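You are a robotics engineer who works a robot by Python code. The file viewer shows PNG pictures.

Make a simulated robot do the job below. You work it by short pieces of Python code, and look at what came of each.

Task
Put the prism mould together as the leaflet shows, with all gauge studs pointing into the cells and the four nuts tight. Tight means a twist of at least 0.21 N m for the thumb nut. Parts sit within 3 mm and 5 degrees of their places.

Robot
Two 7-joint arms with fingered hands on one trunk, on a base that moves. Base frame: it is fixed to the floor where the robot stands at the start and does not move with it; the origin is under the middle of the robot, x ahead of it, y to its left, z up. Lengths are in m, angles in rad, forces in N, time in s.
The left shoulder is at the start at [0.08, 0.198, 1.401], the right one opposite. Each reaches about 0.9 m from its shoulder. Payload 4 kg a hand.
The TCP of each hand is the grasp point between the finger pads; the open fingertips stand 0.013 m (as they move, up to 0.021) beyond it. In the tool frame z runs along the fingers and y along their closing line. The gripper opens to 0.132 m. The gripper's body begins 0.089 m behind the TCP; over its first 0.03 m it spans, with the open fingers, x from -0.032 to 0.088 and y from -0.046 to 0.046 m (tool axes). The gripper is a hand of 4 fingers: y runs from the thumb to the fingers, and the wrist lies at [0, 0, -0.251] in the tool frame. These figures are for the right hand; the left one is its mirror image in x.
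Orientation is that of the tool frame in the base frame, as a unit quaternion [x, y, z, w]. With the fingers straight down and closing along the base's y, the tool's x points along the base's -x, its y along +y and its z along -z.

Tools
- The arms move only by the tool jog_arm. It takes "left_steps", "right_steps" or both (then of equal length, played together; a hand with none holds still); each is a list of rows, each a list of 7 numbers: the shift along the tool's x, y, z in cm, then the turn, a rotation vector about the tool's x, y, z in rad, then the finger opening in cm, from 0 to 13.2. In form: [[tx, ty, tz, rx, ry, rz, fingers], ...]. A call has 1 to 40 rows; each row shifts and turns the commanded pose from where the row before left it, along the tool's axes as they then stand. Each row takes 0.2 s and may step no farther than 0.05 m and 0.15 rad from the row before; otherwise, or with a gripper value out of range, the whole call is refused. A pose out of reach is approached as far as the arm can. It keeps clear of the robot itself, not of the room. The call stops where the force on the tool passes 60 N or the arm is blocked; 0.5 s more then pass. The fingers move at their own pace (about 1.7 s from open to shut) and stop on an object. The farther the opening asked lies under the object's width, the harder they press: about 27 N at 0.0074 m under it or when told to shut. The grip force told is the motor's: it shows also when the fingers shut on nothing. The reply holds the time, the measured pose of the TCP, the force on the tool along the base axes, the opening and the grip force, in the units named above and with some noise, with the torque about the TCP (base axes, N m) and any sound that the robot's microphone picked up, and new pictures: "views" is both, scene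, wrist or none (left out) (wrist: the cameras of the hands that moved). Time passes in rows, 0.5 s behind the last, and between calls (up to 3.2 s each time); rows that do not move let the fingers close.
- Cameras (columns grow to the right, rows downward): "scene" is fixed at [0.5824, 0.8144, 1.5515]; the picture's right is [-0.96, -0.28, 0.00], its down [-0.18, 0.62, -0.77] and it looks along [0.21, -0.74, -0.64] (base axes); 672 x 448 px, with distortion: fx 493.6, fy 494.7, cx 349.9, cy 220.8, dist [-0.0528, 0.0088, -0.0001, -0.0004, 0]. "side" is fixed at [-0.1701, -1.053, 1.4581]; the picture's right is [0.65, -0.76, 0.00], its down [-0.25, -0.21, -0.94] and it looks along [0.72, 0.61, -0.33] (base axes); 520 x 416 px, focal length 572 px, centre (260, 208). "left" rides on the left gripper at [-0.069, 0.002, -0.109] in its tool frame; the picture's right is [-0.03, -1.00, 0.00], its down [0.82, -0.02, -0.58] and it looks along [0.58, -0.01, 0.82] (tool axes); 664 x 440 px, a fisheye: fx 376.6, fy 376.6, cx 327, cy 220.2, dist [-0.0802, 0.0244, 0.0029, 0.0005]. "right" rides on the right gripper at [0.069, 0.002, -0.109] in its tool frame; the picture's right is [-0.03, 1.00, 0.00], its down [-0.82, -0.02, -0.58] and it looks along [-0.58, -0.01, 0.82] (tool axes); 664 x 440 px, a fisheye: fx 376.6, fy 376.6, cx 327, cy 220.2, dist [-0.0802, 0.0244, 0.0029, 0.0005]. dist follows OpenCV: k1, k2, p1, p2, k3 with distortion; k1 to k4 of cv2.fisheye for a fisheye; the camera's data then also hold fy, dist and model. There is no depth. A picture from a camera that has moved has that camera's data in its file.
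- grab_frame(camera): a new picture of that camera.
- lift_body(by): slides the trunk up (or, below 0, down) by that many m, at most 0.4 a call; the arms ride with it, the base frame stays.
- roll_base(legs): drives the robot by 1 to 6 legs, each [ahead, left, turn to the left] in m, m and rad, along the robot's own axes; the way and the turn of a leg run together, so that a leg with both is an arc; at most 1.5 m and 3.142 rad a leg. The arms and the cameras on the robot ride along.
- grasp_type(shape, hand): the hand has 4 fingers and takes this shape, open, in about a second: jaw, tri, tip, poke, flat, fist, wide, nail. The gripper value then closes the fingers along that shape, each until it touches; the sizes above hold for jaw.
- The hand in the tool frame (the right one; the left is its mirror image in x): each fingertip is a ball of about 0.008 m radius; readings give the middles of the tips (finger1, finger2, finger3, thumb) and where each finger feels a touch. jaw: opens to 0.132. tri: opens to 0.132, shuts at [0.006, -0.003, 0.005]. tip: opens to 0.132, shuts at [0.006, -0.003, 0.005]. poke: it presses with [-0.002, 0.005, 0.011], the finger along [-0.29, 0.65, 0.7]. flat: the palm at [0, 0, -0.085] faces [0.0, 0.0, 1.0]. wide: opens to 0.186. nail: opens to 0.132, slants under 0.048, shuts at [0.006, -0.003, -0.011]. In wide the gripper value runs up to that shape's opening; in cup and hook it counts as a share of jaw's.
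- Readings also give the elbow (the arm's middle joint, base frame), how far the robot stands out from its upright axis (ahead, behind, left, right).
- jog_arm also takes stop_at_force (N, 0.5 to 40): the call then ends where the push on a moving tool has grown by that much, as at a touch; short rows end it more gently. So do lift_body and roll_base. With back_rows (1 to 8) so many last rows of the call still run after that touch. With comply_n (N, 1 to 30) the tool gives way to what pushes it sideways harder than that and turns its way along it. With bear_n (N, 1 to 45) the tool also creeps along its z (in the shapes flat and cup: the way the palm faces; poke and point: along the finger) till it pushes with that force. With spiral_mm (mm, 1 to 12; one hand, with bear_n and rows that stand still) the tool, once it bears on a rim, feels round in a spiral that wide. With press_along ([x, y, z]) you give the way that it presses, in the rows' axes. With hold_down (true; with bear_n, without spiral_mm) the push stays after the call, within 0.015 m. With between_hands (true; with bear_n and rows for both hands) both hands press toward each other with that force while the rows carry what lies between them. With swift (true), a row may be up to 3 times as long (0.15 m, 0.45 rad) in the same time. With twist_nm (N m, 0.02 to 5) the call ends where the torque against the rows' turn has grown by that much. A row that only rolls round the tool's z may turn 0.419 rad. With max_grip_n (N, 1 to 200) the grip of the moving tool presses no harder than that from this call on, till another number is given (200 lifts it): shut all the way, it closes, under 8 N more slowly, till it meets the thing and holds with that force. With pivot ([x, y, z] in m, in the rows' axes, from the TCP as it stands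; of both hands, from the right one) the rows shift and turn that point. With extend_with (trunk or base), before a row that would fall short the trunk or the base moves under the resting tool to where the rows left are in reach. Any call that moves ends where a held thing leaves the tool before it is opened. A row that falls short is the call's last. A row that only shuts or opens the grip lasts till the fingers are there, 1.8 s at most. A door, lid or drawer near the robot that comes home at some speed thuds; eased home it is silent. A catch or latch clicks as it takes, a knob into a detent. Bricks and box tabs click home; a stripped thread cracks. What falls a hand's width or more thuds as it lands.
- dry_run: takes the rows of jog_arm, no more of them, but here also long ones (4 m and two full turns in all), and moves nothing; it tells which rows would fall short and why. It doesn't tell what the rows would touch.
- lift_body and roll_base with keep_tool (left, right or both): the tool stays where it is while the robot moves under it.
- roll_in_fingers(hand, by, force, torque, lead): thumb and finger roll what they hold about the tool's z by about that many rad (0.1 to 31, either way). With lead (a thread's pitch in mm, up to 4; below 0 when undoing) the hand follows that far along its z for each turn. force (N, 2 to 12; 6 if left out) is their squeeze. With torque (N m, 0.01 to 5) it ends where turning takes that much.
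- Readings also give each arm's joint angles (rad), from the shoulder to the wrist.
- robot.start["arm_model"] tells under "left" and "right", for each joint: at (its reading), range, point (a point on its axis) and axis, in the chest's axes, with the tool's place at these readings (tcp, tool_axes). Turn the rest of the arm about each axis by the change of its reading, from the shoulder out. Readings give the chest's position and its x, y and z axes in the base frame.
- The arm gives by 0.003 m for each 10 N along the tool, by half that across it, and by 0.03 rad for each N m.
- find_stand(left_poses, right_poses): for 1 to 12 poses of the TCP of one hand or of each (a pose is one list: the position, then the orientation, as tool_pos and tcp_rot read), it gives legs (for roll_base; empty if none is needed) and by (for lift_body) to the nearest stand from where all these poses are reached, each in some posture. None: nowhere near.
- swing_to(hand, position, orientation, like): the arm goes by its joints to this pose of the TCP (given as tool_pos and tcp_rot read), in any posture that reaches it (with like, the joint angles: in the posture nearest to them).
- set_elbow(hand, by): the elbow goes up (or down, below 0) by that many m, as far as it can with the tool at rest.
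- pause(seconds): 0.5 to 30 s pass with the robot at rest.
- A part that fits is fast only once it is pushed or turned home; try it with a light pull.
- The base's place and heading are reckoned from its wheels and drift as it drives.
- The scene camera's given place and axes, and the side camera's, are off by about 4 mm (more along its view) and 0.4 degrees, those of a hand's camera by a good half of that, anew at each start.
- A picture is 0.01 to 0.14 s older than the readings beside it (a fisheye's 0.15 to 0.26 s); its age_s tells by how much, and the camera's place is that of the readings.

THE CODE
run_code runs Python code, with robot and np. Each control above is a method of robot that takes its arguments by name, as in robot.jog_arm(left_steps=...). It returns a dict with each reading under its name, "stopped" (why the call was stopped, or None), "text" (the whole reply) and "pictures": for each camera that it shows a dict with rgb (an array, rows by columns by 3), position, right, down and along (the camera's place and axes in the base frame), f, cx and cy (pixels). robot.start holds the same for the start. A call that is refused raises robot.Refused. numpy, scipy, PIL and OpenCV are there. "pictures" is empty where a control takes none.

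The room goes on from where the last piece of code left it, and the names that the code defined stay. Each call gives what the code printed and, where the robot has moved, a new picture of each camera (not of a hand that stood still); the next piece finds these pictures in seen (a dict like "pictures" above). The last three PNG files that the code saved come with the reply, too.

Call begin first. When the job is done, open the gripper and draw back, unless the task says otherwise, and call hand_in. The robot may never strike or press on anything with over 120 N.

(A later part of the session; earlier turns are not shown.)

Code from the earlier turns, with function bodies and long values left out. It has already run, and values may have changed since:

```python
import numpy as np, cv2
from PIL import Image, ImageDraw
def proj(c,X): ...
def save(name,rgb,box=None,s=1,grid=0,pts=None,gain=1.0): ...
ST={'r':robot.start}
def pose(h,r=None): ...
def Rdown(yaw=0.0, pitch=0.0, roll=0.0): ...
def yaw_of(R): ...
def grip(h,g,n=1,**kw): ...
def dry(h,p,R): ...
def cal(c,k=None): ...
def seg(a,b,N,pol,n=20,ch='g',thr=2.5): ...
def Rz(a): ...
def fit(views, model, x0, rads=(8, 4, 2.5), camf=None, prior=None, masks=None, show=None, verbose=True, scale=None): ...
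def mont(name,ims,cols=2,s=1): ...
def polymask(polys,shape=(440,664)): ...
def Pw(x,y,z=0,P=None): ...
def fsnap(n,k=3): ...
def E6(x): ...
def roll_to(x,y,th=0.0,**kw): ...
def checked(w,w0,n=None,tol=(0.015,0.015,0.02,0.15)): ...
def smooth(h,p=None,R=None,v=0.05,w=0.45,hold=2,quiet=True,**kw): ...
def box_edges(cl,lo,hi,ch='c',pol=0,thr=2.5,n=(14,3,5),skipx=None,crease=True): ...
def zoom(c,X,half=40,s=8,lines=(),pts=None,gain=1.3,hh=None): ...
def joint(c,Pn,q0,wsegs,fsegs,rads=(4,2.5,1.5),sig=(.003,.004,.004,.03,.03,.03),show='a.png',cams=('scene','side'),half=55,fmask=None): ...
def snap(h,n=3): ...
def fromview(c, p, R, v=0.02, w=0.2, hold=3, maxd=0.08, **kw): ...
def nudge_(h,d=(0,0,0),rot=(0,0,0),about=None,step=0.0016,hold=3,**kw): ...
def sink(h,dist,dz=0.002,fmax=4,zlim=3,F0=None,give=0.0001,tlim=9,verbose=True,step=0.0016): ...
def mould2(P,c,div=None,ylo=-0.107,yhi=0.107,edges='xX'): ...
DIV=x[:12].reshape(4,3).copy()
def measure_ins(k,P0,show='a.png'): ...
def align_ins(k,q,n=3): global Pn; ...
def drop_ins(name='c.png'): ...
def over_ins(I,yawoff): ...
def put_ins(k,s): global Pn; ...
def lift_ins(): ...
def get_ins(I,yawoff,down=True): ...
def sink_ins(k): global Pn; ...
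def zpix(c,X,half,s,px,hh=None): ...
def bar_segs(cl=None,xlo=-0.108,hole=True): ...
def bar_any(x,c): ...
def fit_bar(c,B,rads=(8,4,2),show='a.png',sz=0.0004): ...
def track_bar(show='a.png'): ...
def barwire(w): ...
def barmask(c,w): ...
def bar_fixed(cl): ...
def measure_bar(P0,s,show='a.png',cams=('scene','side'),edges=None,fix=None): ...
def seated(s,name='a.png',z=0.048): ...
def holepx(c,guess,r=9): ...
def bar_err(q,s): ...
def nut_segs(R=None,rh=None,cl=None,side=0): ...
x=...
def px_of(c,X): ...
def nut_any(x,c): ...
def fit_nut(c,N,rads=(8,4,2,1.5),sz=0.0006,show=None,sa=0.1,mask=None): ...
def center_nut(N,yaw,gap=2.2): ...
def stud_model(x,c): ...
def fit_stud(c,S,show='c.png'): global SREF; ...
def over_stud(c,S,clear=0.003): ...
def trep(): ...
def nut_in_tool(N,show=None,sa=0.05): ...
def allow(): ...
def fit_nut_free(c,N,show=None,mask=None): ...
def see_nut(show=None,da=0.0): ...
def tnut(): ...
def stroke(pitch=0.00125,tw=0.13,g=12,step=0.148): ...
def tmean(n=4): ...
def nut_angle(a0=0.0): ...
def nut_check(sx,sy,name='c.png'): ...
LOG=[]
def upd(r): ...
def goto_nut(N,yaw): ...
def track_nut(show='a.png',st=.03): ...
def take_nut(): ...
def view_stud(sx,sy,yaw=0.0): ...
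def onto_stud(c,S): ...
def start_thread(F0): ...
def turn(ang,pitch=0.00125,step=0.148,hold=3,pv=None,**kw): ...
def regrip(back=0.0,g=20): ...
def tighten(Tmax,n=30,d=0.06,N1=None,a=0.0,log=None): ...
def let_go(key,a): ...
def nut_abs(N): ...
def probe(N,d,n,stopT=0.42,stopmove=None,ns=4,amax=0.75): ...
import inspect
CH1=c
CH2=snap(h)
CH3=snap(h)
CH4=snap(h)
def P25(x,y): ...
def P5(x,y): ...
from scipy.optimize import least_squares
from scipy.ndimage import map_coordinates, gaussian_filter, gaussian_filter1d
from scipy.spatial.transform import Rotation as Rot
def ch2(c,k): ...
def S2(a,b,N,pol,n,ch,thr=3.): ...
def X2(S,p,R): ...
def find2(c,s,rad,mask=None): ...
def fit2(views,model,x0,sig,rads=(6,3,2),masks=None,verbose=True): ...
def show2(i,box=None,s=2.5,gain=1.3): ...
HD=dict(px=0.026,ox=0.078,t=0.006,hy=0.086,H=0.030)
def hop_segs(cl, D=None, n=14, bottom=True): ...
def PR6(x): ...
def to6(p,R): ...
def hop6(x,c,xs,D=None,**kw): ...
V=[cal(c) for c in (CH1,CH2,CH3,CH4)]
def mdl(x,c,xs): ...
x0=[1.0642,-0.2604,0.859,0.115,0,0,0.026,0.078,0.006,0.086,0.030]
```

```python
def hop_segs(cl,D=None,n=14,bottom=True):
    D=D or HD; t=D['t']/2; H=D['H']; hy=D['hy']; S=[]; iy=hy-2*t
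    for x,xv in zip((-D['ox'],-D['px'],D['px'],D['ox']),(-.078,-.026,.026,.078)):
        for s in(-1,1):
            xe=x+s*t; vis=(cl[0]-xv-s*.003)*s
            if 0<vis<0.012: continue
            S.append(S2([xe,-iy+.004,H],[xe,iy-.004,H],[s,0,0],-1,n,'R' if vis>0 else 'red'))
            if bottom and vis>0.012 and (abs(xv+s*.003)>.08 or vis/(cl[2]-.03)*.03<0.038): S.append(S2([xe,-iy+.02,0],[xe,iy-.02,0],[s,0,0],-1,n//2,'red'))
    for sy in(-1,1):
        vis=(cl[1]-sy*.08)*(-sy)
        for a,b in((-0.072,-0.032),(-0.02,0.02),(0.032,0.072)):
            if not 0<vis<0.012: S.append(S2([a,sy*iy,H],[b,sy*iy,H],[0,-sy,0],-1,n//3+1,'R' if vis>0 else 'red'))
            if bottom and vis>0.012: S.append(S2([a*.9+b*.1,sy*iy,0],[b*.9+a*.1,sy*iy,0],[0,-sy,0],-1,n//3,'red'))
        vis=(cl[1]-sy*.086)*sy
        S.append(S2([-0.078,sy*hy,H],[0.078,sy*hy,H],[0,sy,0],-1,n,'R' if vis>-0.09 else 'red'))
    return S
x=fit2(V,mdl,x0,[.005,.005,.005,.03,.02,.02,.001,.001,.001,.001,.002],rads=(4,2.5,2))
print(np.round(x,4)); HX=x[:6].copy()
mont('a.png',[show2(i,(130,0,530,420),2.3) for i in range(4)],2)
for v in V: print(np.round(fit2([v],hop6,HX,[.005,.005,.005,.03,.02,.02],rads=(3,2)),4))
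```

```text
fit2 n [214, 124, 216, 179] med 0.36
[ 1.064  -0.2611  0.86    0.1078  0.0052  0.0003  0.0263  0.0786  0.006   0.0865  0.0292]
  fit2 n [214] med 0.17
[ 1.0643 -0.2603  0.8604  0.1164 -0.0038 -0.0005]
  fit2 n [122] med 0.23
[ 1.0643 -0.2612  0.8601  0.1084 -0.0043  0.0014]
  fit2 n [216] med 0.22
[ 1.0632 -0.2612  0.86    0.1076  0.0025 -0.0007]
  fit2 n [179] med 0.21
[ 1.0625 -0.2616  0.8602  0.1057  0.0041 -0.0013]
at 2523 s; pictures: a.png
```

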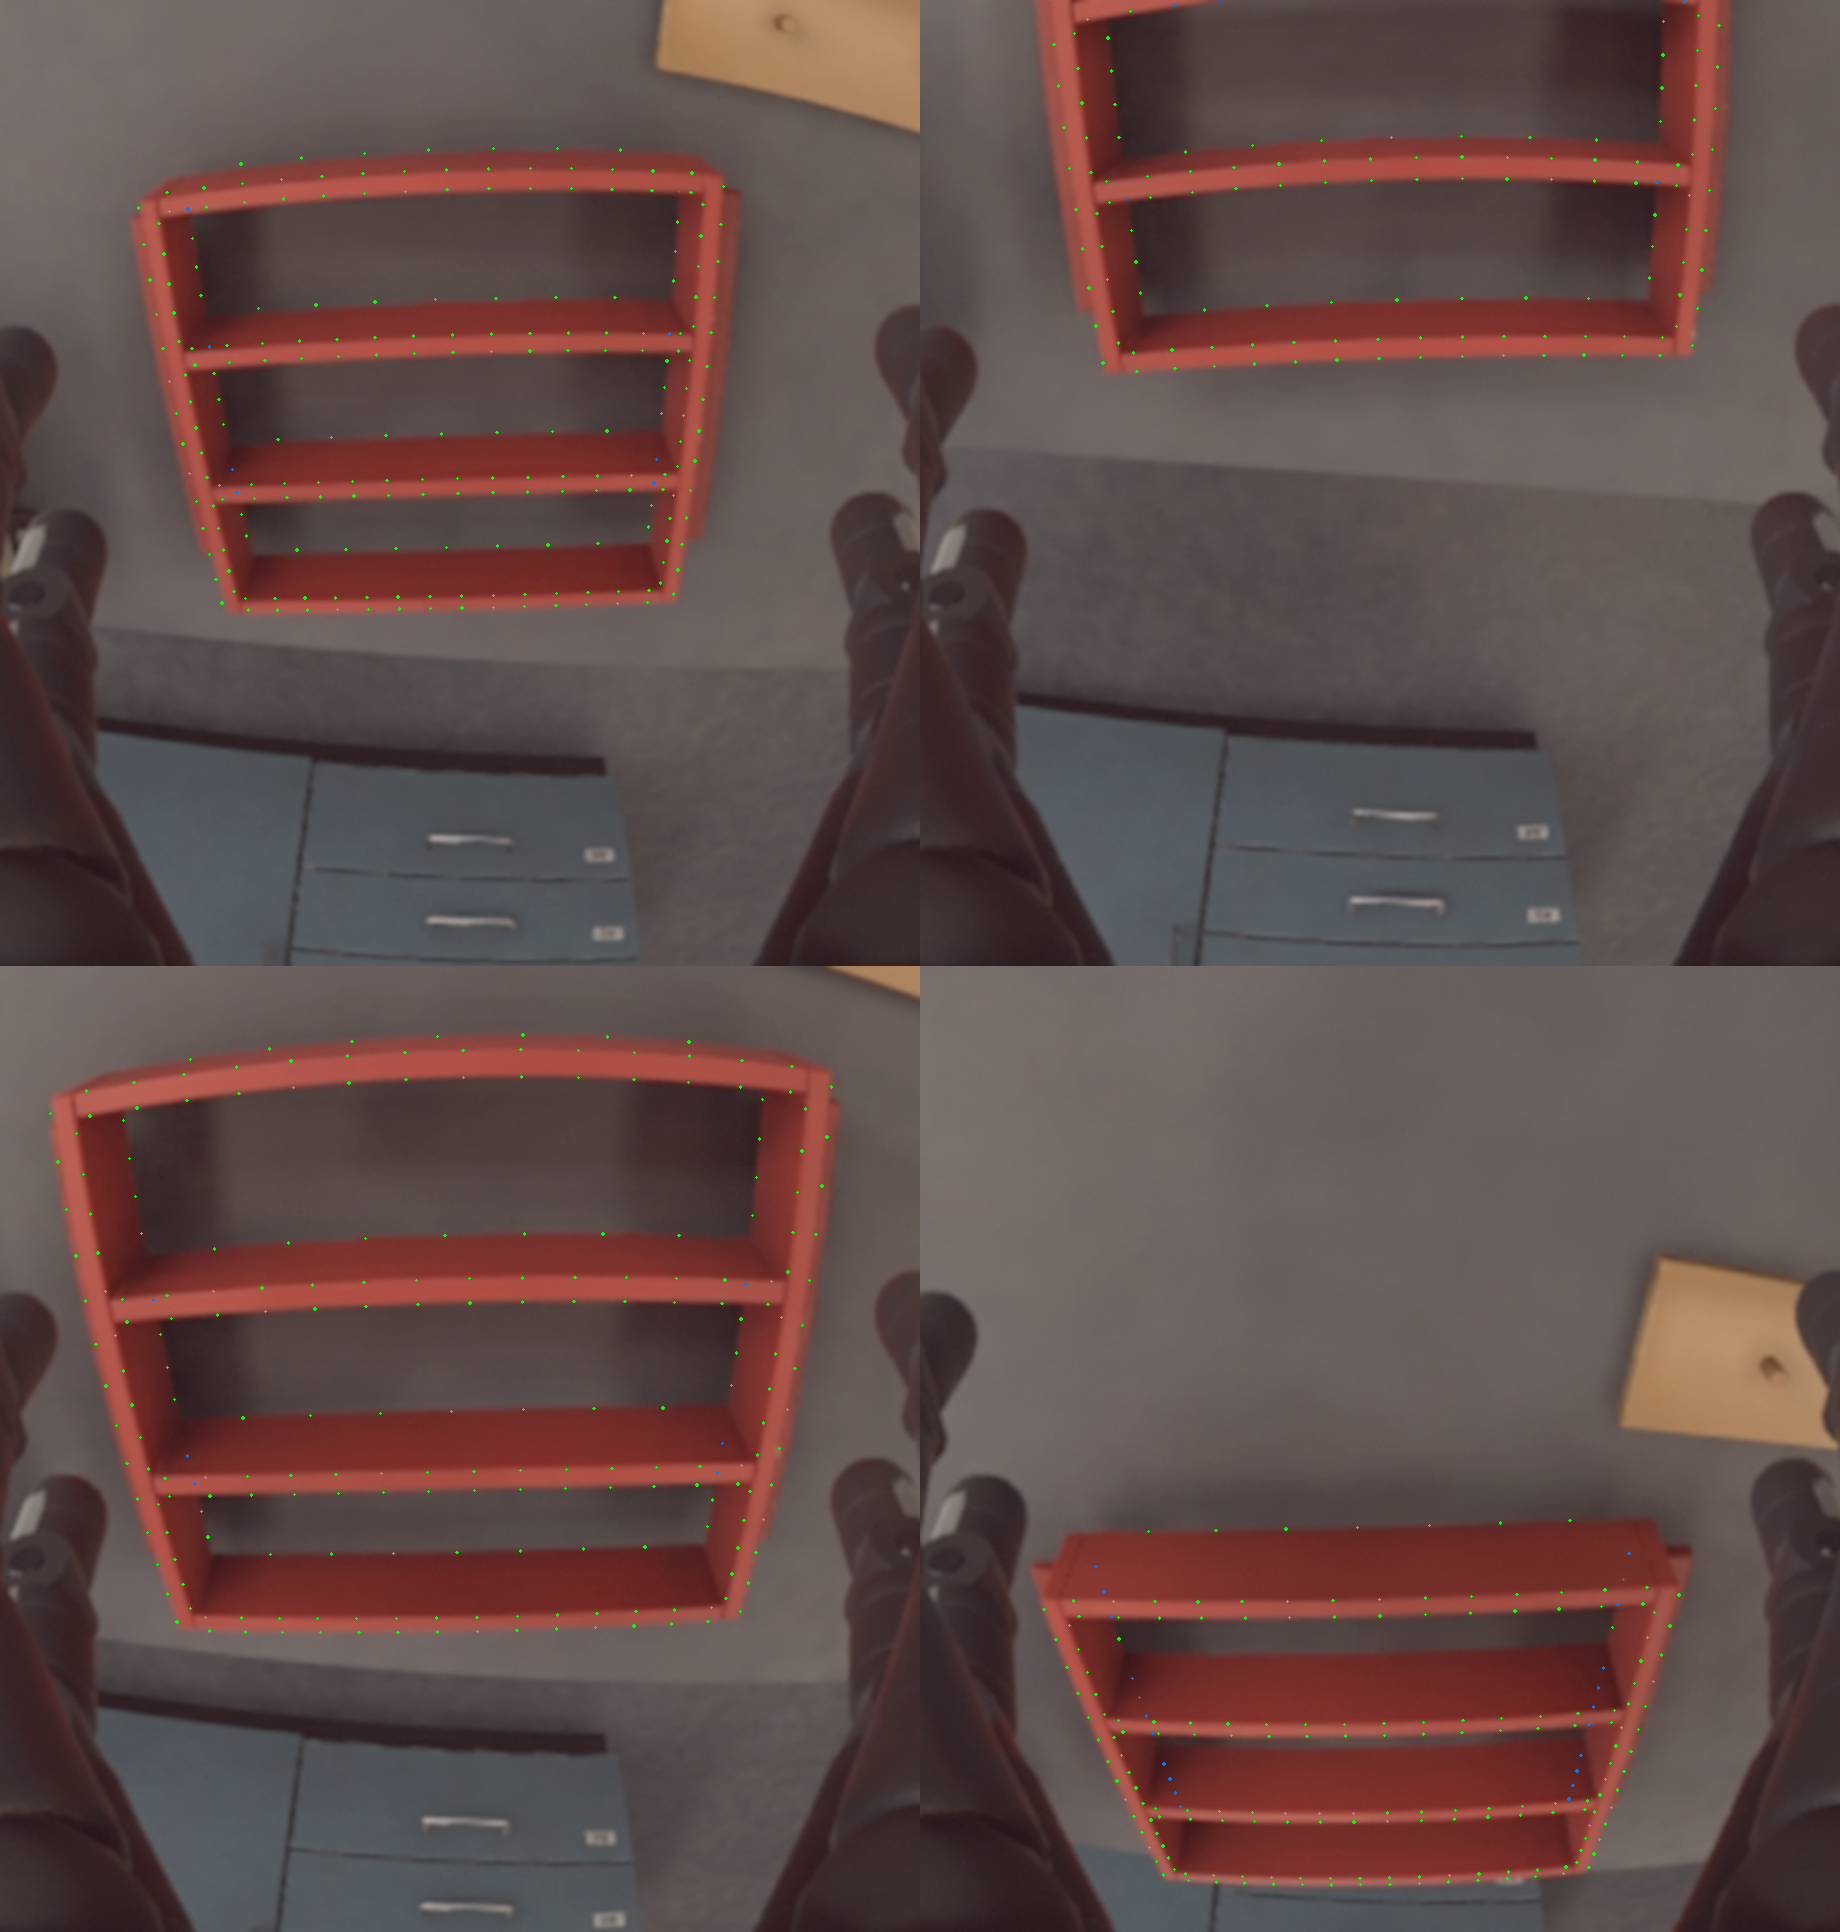

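```python
h='right'
HX=np.array([1.0635,-0.2612,0.860,0.108,0,0])
Rg=Rdown(HX[3]+np.pi/2)
smooth(h,[0.93,-0.26,1.0],v=0.1,hold=0)
grip(h,7.2,n=2,quiet=True)
print(dry(h,[HX[0],HX[1],0.95],Rg))
smooth(h,[1.0,-0.26,1.0],Rg,v=0.1,hold=0)
smooth(h,[HX[0],HX[1],0.935],Rg,v=0.07,hold=3)
c=snap(h); CH5=c
save('a.png',c['rgb'],s=2.5,gain=1.3,pts=None)
print(ST['r']['right_fingertips'],ST['r']['right_elbow'])
```

```text
every row is in reach
right fingertips at the last pose, as now bent (base frame): [[1.022, -0.284, 0.945], [1.017, -0.249, 0.945], [1.104, -0.239, 0.945], [1.108, -0.275, 0.944]]
None
[[0.0179, 0.0437, 0.0048], [-0.0178, 0.0438, 0.0048], [-0.0176, -0.0441, 0.0049], [0.0179, -0.0436, 0.0056]] [0.7533, -0.2703, 1.1977]
at 2532 s; pictures: scene, right, side, a.png
```

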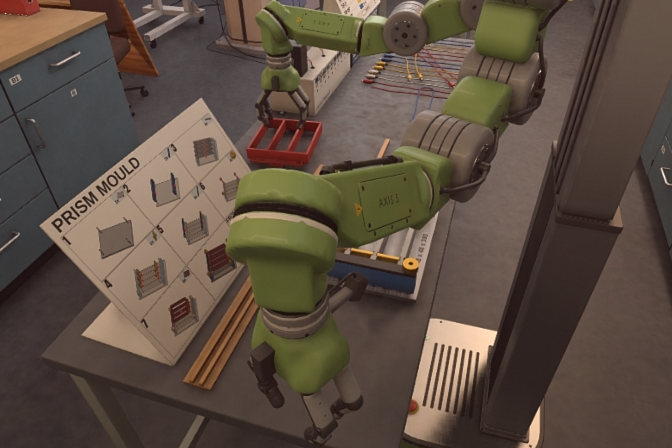

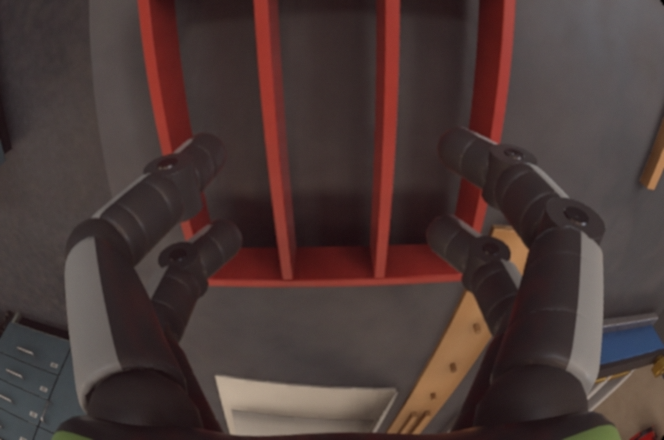

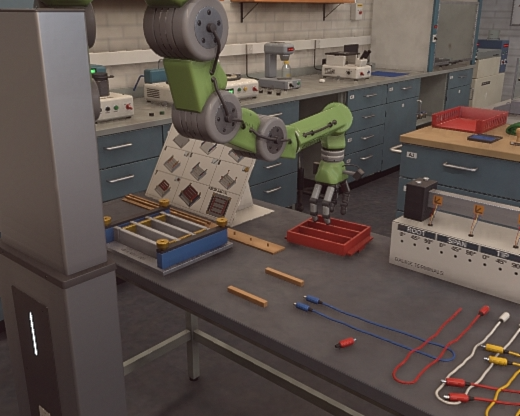

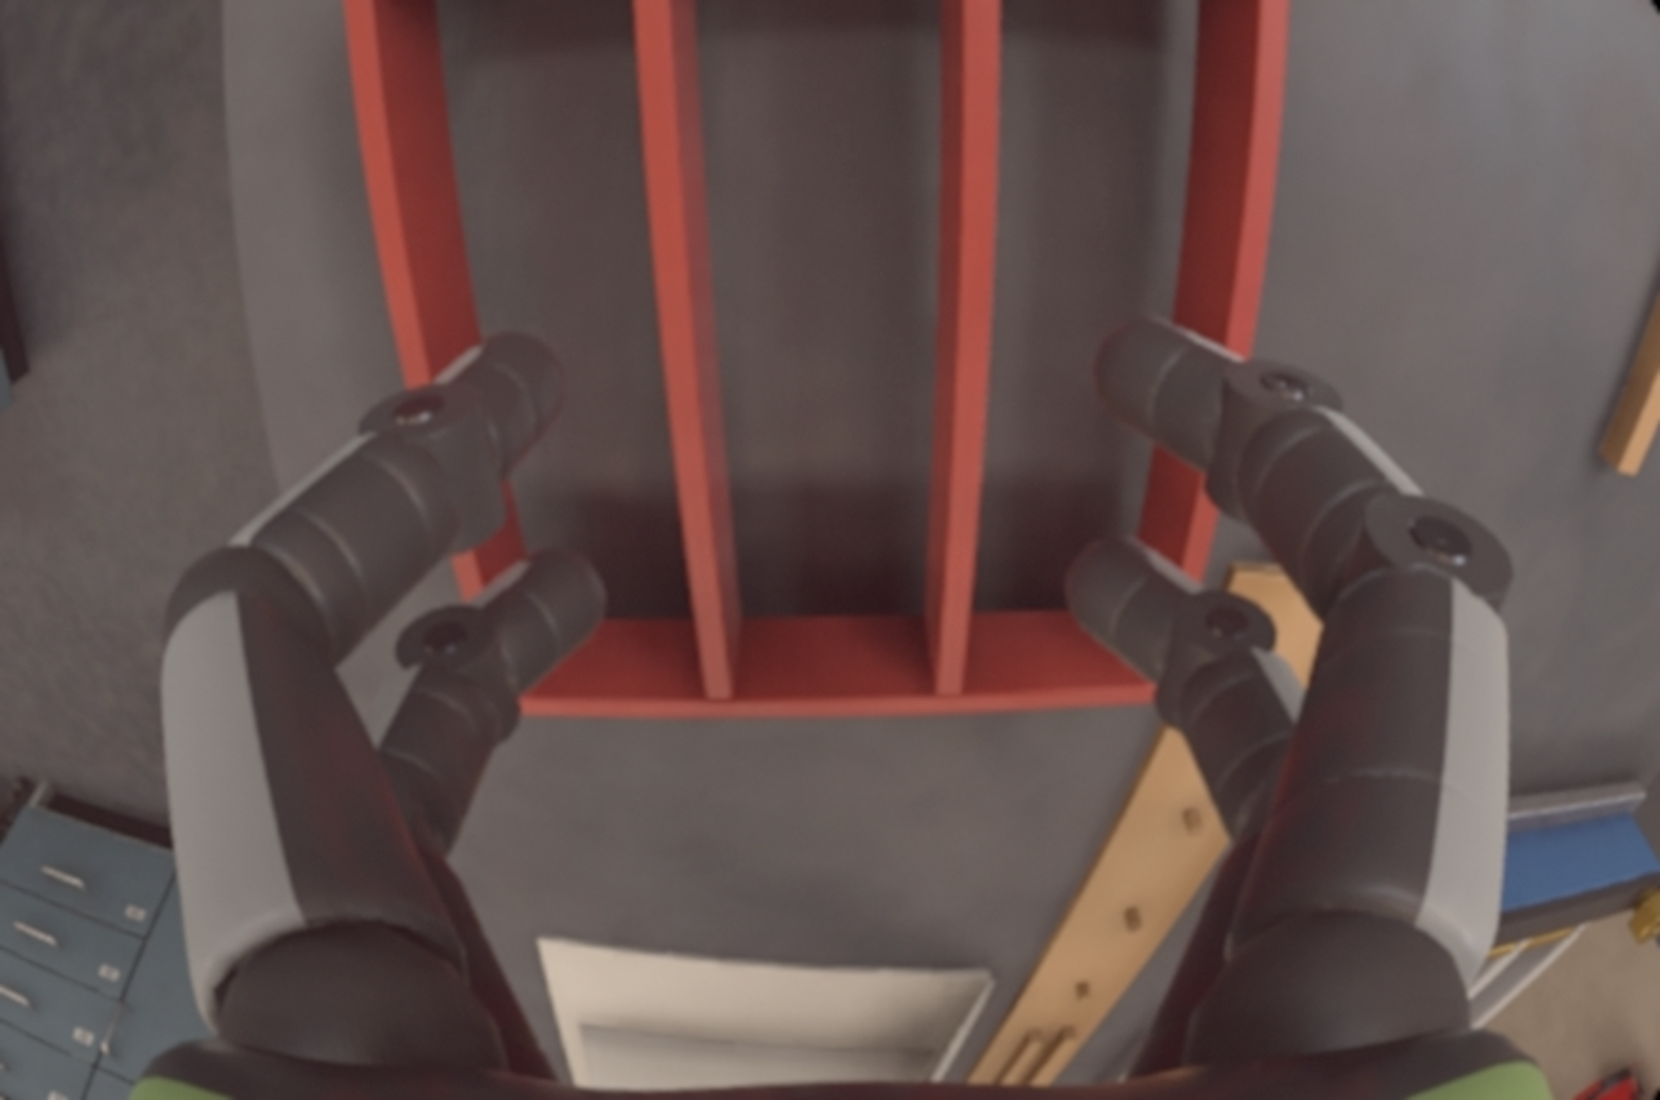

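```python
h='right'
HM=polymask([[(195,126),(232,128),(252,150),(245,175),(228,200),(232,214),(258,220),(264,245),(232,285),(190,345),(240,440),(40,440),(55,230),(140,160)],
             [(470,120),(435,122),(412,140),(418,168),(455,200),(440,210),(408,215),(402,240),(445,285),(485,340),(440,440),(630,440),(615,200),(530,140)]])
HM=np.array(HM).astype(bool); print(HM.shape,HM.mean(),HM[150,210],HM[100,330])
if not HM[150,210]: HM=~HM
SG=[.005,.005,.003,.03,.01,.01]
def fit_hop(c,x0,sig=SG,rads=(5,3,2)):
    x=fit2([cal(c)],hop6,x0,sig,rads=rads,masks=[HM]); checked(x,np.array(x0)); return x
c=CH5; HX=fit_hop(c,HX); print(np.round(HX,4))
im0=show2(0,(100,0,560,330),2)
Rg=Rdown(HX[3]+np.pi/2)
fromview(c,HX[:3]+[0,0,0.05],Rg,v=0.03,hold=3)
c=snap(h); HX=fit_hop(c,HX); print(np.round(HX,4), 'in tool',np.round(c['tR'].inv().apply(HX[:3]-c['tp'])*1000,1), HX[3]+np.pi/2-yaw_of(c['tR']))
r=nudge_(h,HX[:3]+[0,0,0.019]-c['tp'],step=0.004,stop_at_force=3); print(r['stopped'])
c=snap(h); HX=fit_hop(c,HX); print(np.round(HX,4), 'in tool',np.round(c['tR'].inv().apply(HX[:3]-c['tp'])*1000,1), HX[3]+np.pi/2-yaw_of(c['tR']))
mont('a.png',[im0,show2(0,(100,0,560,330),2)],2)
print(ST['r']['right_mean force'],ST['r'].get('right_touch'))
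```

```text
(440, 664) 0.34996919496166484 True False
  fit2 n [121] med 0.23
[ 1.0639 -0.2618  0.8599  0.1049  0.0011  0.0037]
  fit2 n [127] med 0.28
[ 1.0646 -0.2615  0.8602  0.107   0.0002  0.0028] in tool [-1.4  0.2 49.5] -0.0015736982969496438
None
  fit2 n [117] med 0.32
[ 1.0636 -0.2621  0.8603  0.1046 -0.0007  0.0021] in tool [ 0.3  0.6 19.2] -0.0021370383614174315
[-0.43, 0.12, 0.02] None
at 2537 s; pictures: scene, right, side, a.png
```

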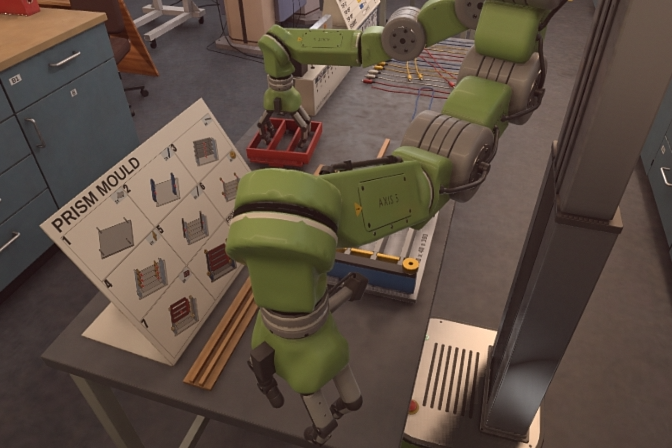

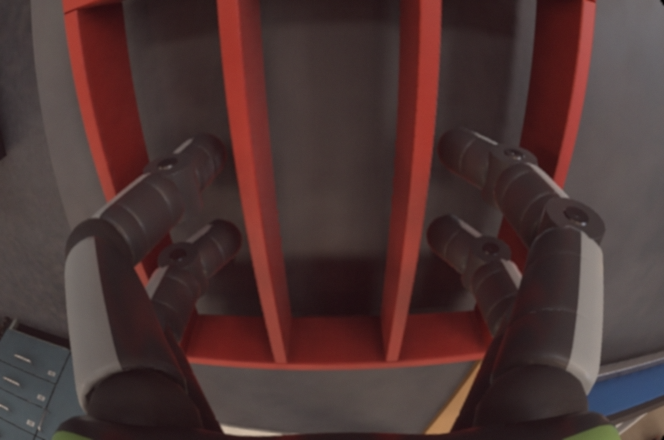

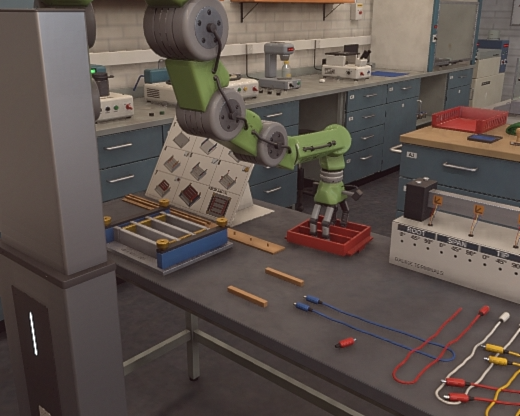

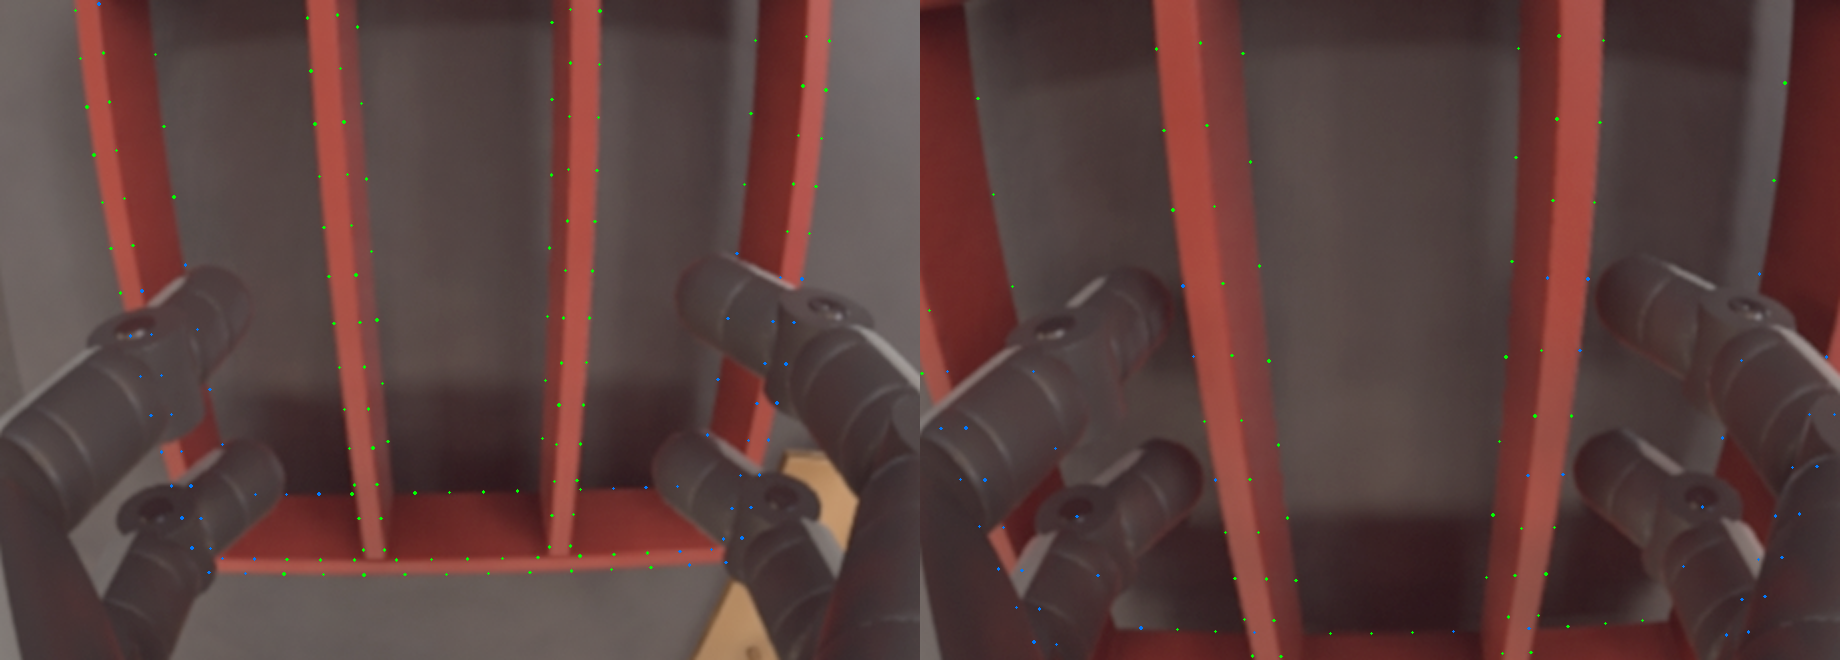

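```python
h='right'
F_free=np.array(upd(robot.pause(seconds=1.5))['right_mean force'])
grip(h,4.5,n=2,quiet=True,max_grip_n=7)
r=ST['r']; print(r['right_finger_gap'],r['right_finger_force'],r.get('right_touch'),r['right_ft_force'])
grip(h,4.5,n=3,quiet=True,max_grip_n=22)
r=ST['r']; print(r['right_finger_gap'],r['right_finger_force'],r.get('right_touch'),r['right_ft_force'],r['right_fingertips'])
def inh(c,x): 
    p,R=PR6(x); return c['tR'].inv().apply(p-c['tp']), c['tR'].inv()*R
def prh(c,x):
    a,b=inh(c,x); print('  in tool mm',np.round(a*1000,1),'rot',np.round((Rdown(np.pi/2)*b).as_euler('ZYX'),4))
c=snap(h); HX=fit_hop(c,HX); prh(c,HX); HH=inh(c,HX)
p0,R0=pose(h); smooth(h,p0+[0,0,0.015],v=0.02,hold=3)
r=upd(robot.pause(seconds=1.5)); print(np.array(r['right_mean force'])-F_free, r['right_wrist_torque'])
def see_hop():
    global HH
    c=snap('right'); x=fit_hop(c,to6(c['tp']+c['tR'].apply(HH[0]),c['tR']*HH[1]),sig=[.003,.003,.003,.02,.02,.02]); prh(c,x); HH=inh(c,x); return c,x
c,x=see_hop(); print(np.round(x,4)); show2(0,s=2).save('a.png')
```

```text
0.0539 7.2 [[0.018, 0.0283, 0.0038], [-0.0174, 0.0296, 0.0057], [-0.0181, -0.0285, 0.0047], [0.0182, -0.0293, 0.0052]] [-1.0, 1.0, -0.7]
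0.0524 22.0 [[0.0174, 0.0282, 0.0051], [-0.0179, 0.0298, 0.0048], [-0.0178, -0.0293, 0.0043], [0.0177, -0.0286, 0.0043]] [0.5, -0.9, -0.1] [[0.018, 0.0344, 0.0048], [-0.018, 0.0339, 0.0046], [-0.0182, -0.0336, 0.0047], [0.0185, -0.0337, 0.0053]]
  fit2 n [116] med 0.33
  in tool mm [ 0.3  0.5 18.5] rot [-0.0014  0.0041  0.008 ]
[ 0.13 -0.37 -2.29] [0.0, -0.01, 0.0]
  fit2 n [117] med 0.34
  in tool mm [ 0.4  0.6 18.5] rot [-0.0009  0.0029  0.0063]
[ 1.063  -0.2627  0.8766  0.1071 -0.0042 -0.0019]
at 2543 s; pictures: scene, right, side, a.png
```

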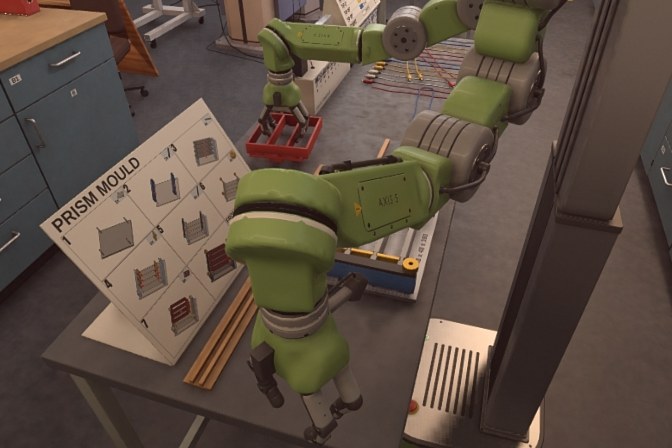

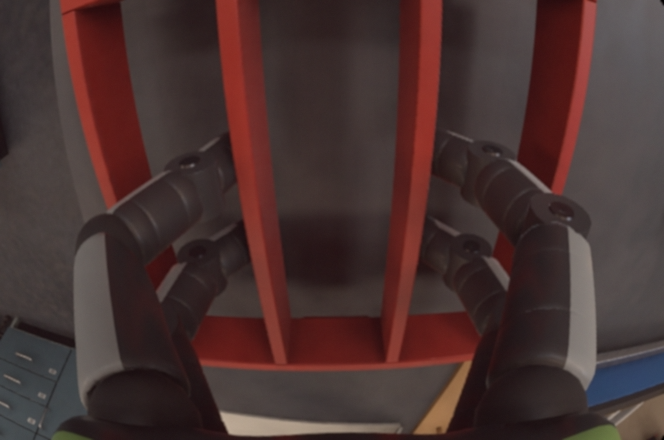

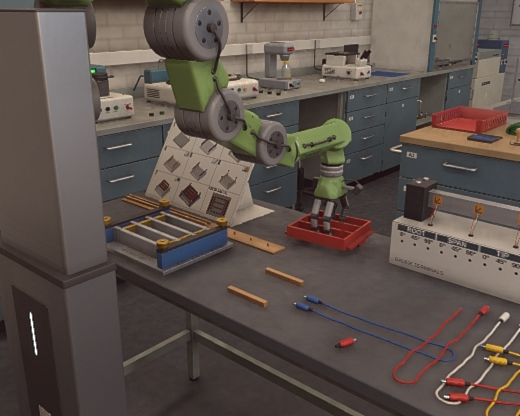

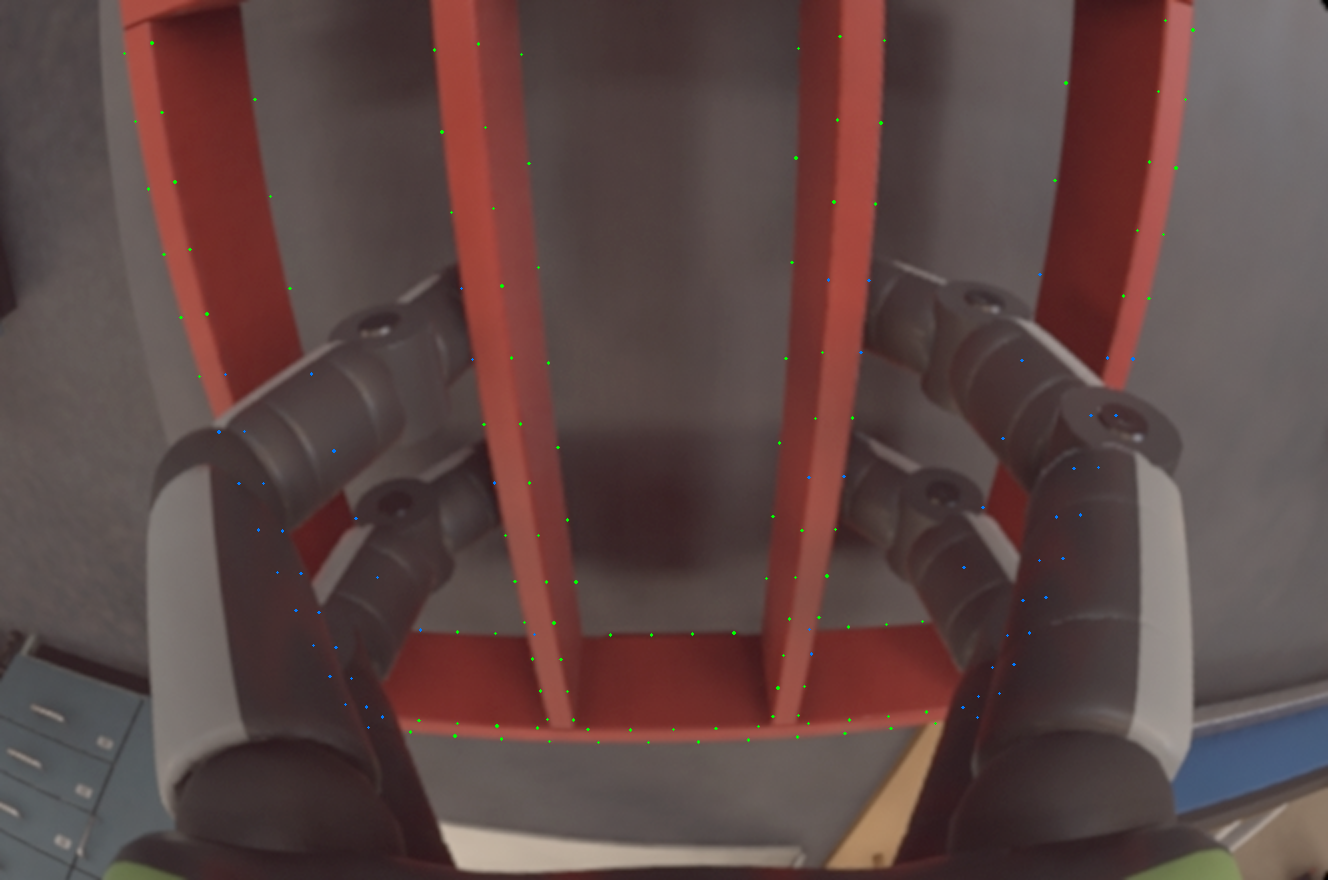

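```python
h='right'
p0,R0=pose(h); smooth(h,[p0[0],p0[1],1.0],v=0.035,hold=0)
smooth(h,[0.97,-0.25,1.0],Rdown(np.pi/2-0.015),v=0.06,hold=1)
c,x=see_hop()
roll_to(0.237,0.062)
c,x=see_hop(); print(np.round(x,4), ST['r']['right_finger_gap'], LOG[-3:])
cs=fsnap('scene'); cd=fsnap('side')
mont('a.png',[zoom(cs,x[:3],70,7,gain=1.5,hh=50),zoom(cd,x[:3],70,7,gain=1.5,hh=50)],2)
```

```text
fit2 n [115] med 0.40
  in tool mm [ 0.7  0.5 18.6] rot [0.0012 0.0043 0.0071]
base [0.2317, 0.0621, -0.008] None
  fit2 n [117] med 0.42
  in tool mm [ 1.   0.3 18.4] rot [0.001  0.0063 0.0105]
[ 0.7318 -0.1043  0.9815 -0.0181  0.0126  0.0112] 0.0524 []
at 2551 s; pictures: scene, right, left, side, a.png
```

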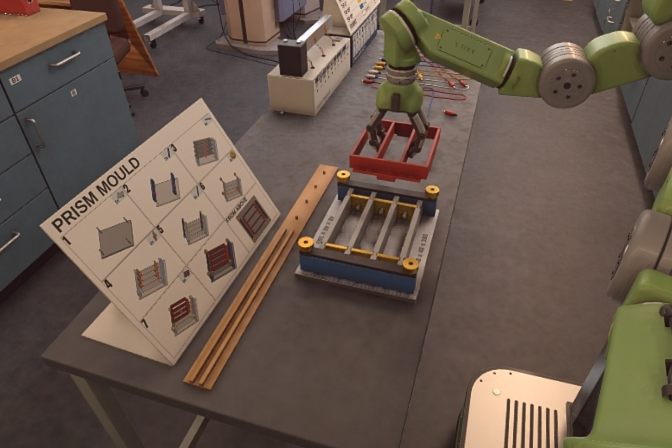

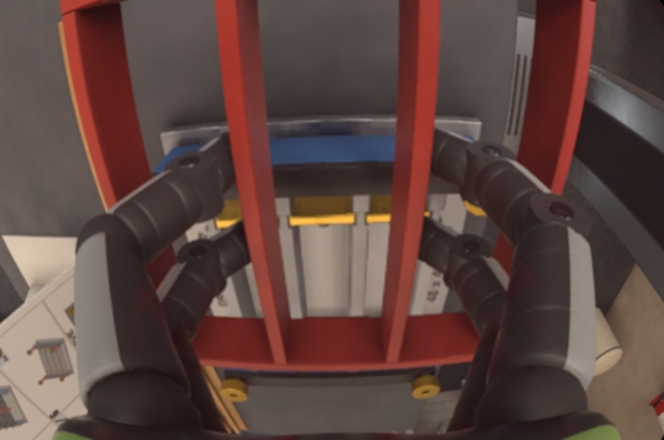

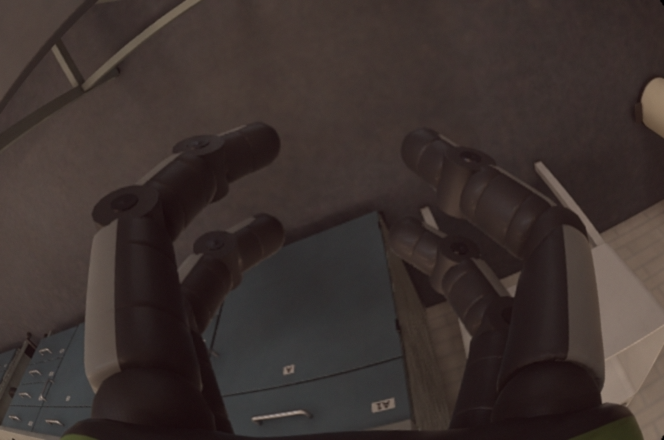

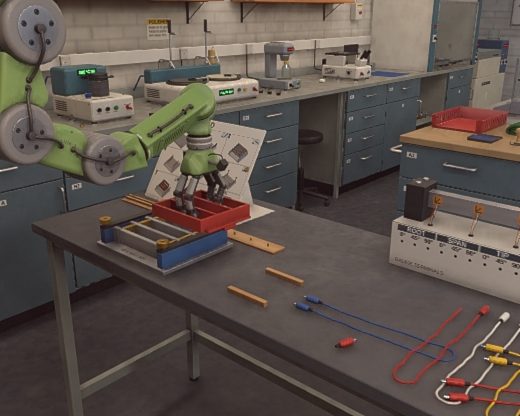

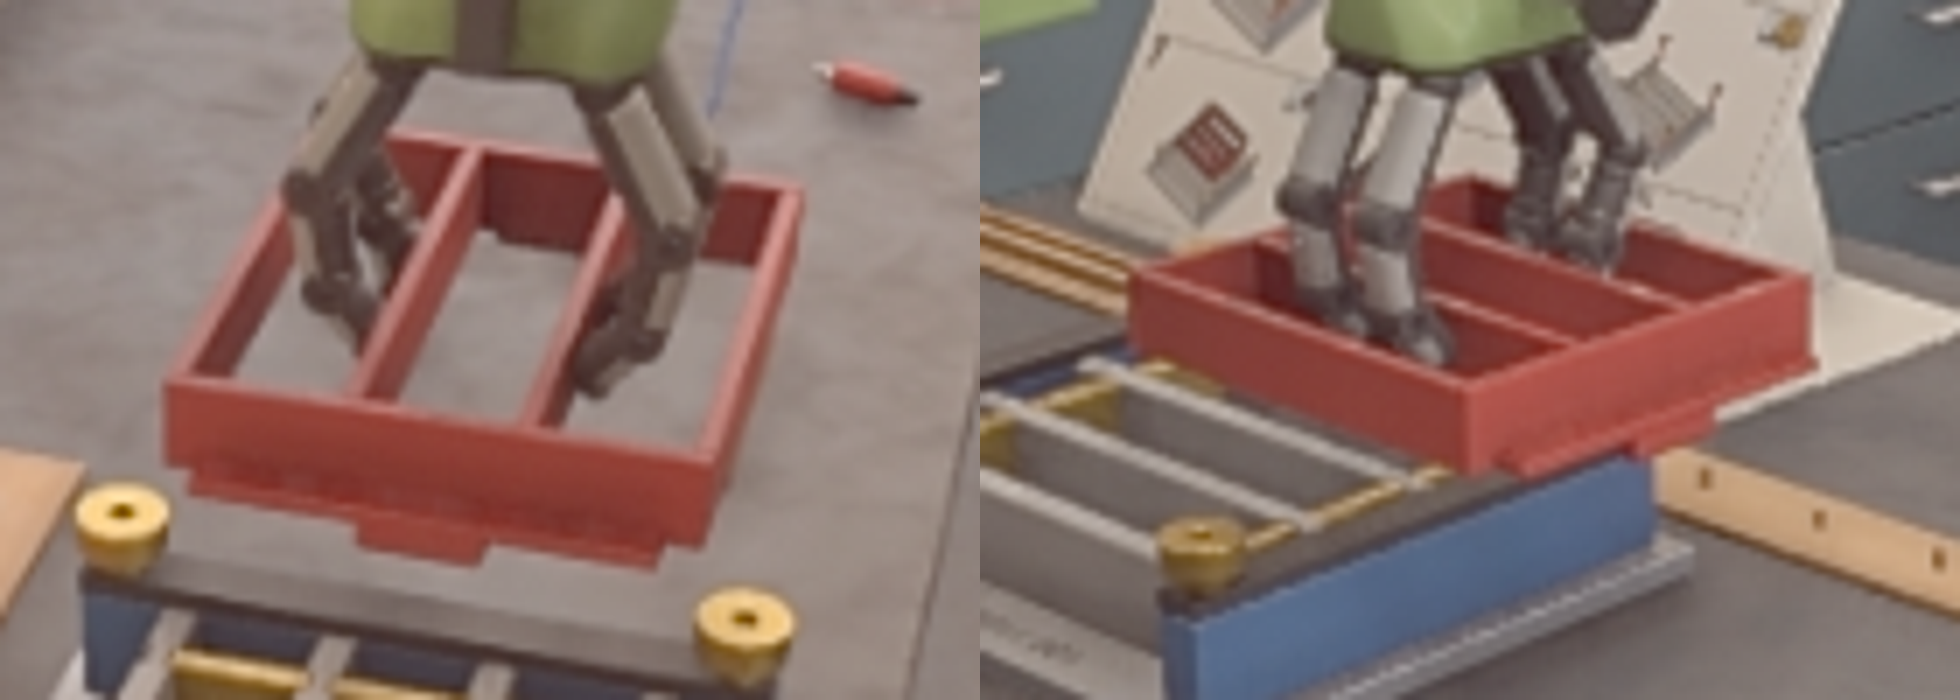

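```python
h='right'
def tool_of(p,R):
    Rt=R*HH[1].inv(); return np.array(p)-Rt.apply(HH[0]),Rt
PM=np.array([0.7445,0.0545,0.8623,-0.015])
pt,Rt=tool_of(Pw(0,0,0.040+0.05,PM),Rz(PM[3])); print(pt,dry(h,pt,Rt))
smooth(h,[pt[0],pt[1],1.0],Rt,v=0.06,hold=0)
smooth(h,pt,Rt,v=0.03,hold=3)
c,x=see_hop(); print(np.round(x,4)); print(DIV)
save('a.png',c['rgb'],s=2.5,gain=1.3)
cs=fsnap('scene'); cd=fsnap('side')
mont('b.png',[zoom(cs,Pw(0,0,.05),80,6,gain=1.5,hh=70),zoom(cd,Pw(0,0,.05),80,6,gain=1.5,hh=70)],2)
```

```text
every row is in reach
right fingertips at the last pose, as now bent (base frame): [[0.712, 0.038, 0.965], [0.712, 0.074, 0.964], [0.78, 0.073, 0.965], [0.78, 0.037, 0.965]]
[0.7447 0.0557 0.9707] None
  fit2 n [116] med 0.31
  in tool mm [ 0.4  0.3 18.6] rot [0.0023 0.007  0.0067]
[ 0.7436  0.0574  0.9525 -0.0077  0.0013 -0.0077]
[[ 0.0788 -0.0008  0.0022]
 [ 0.0265 -0.      0.0054]
 [-0.0249  0.0001  0.0027]
 [-0.0774 -0.0001  0.0019]]
at 2556 s; pictures: scene, right, side, a.png, b.png
```

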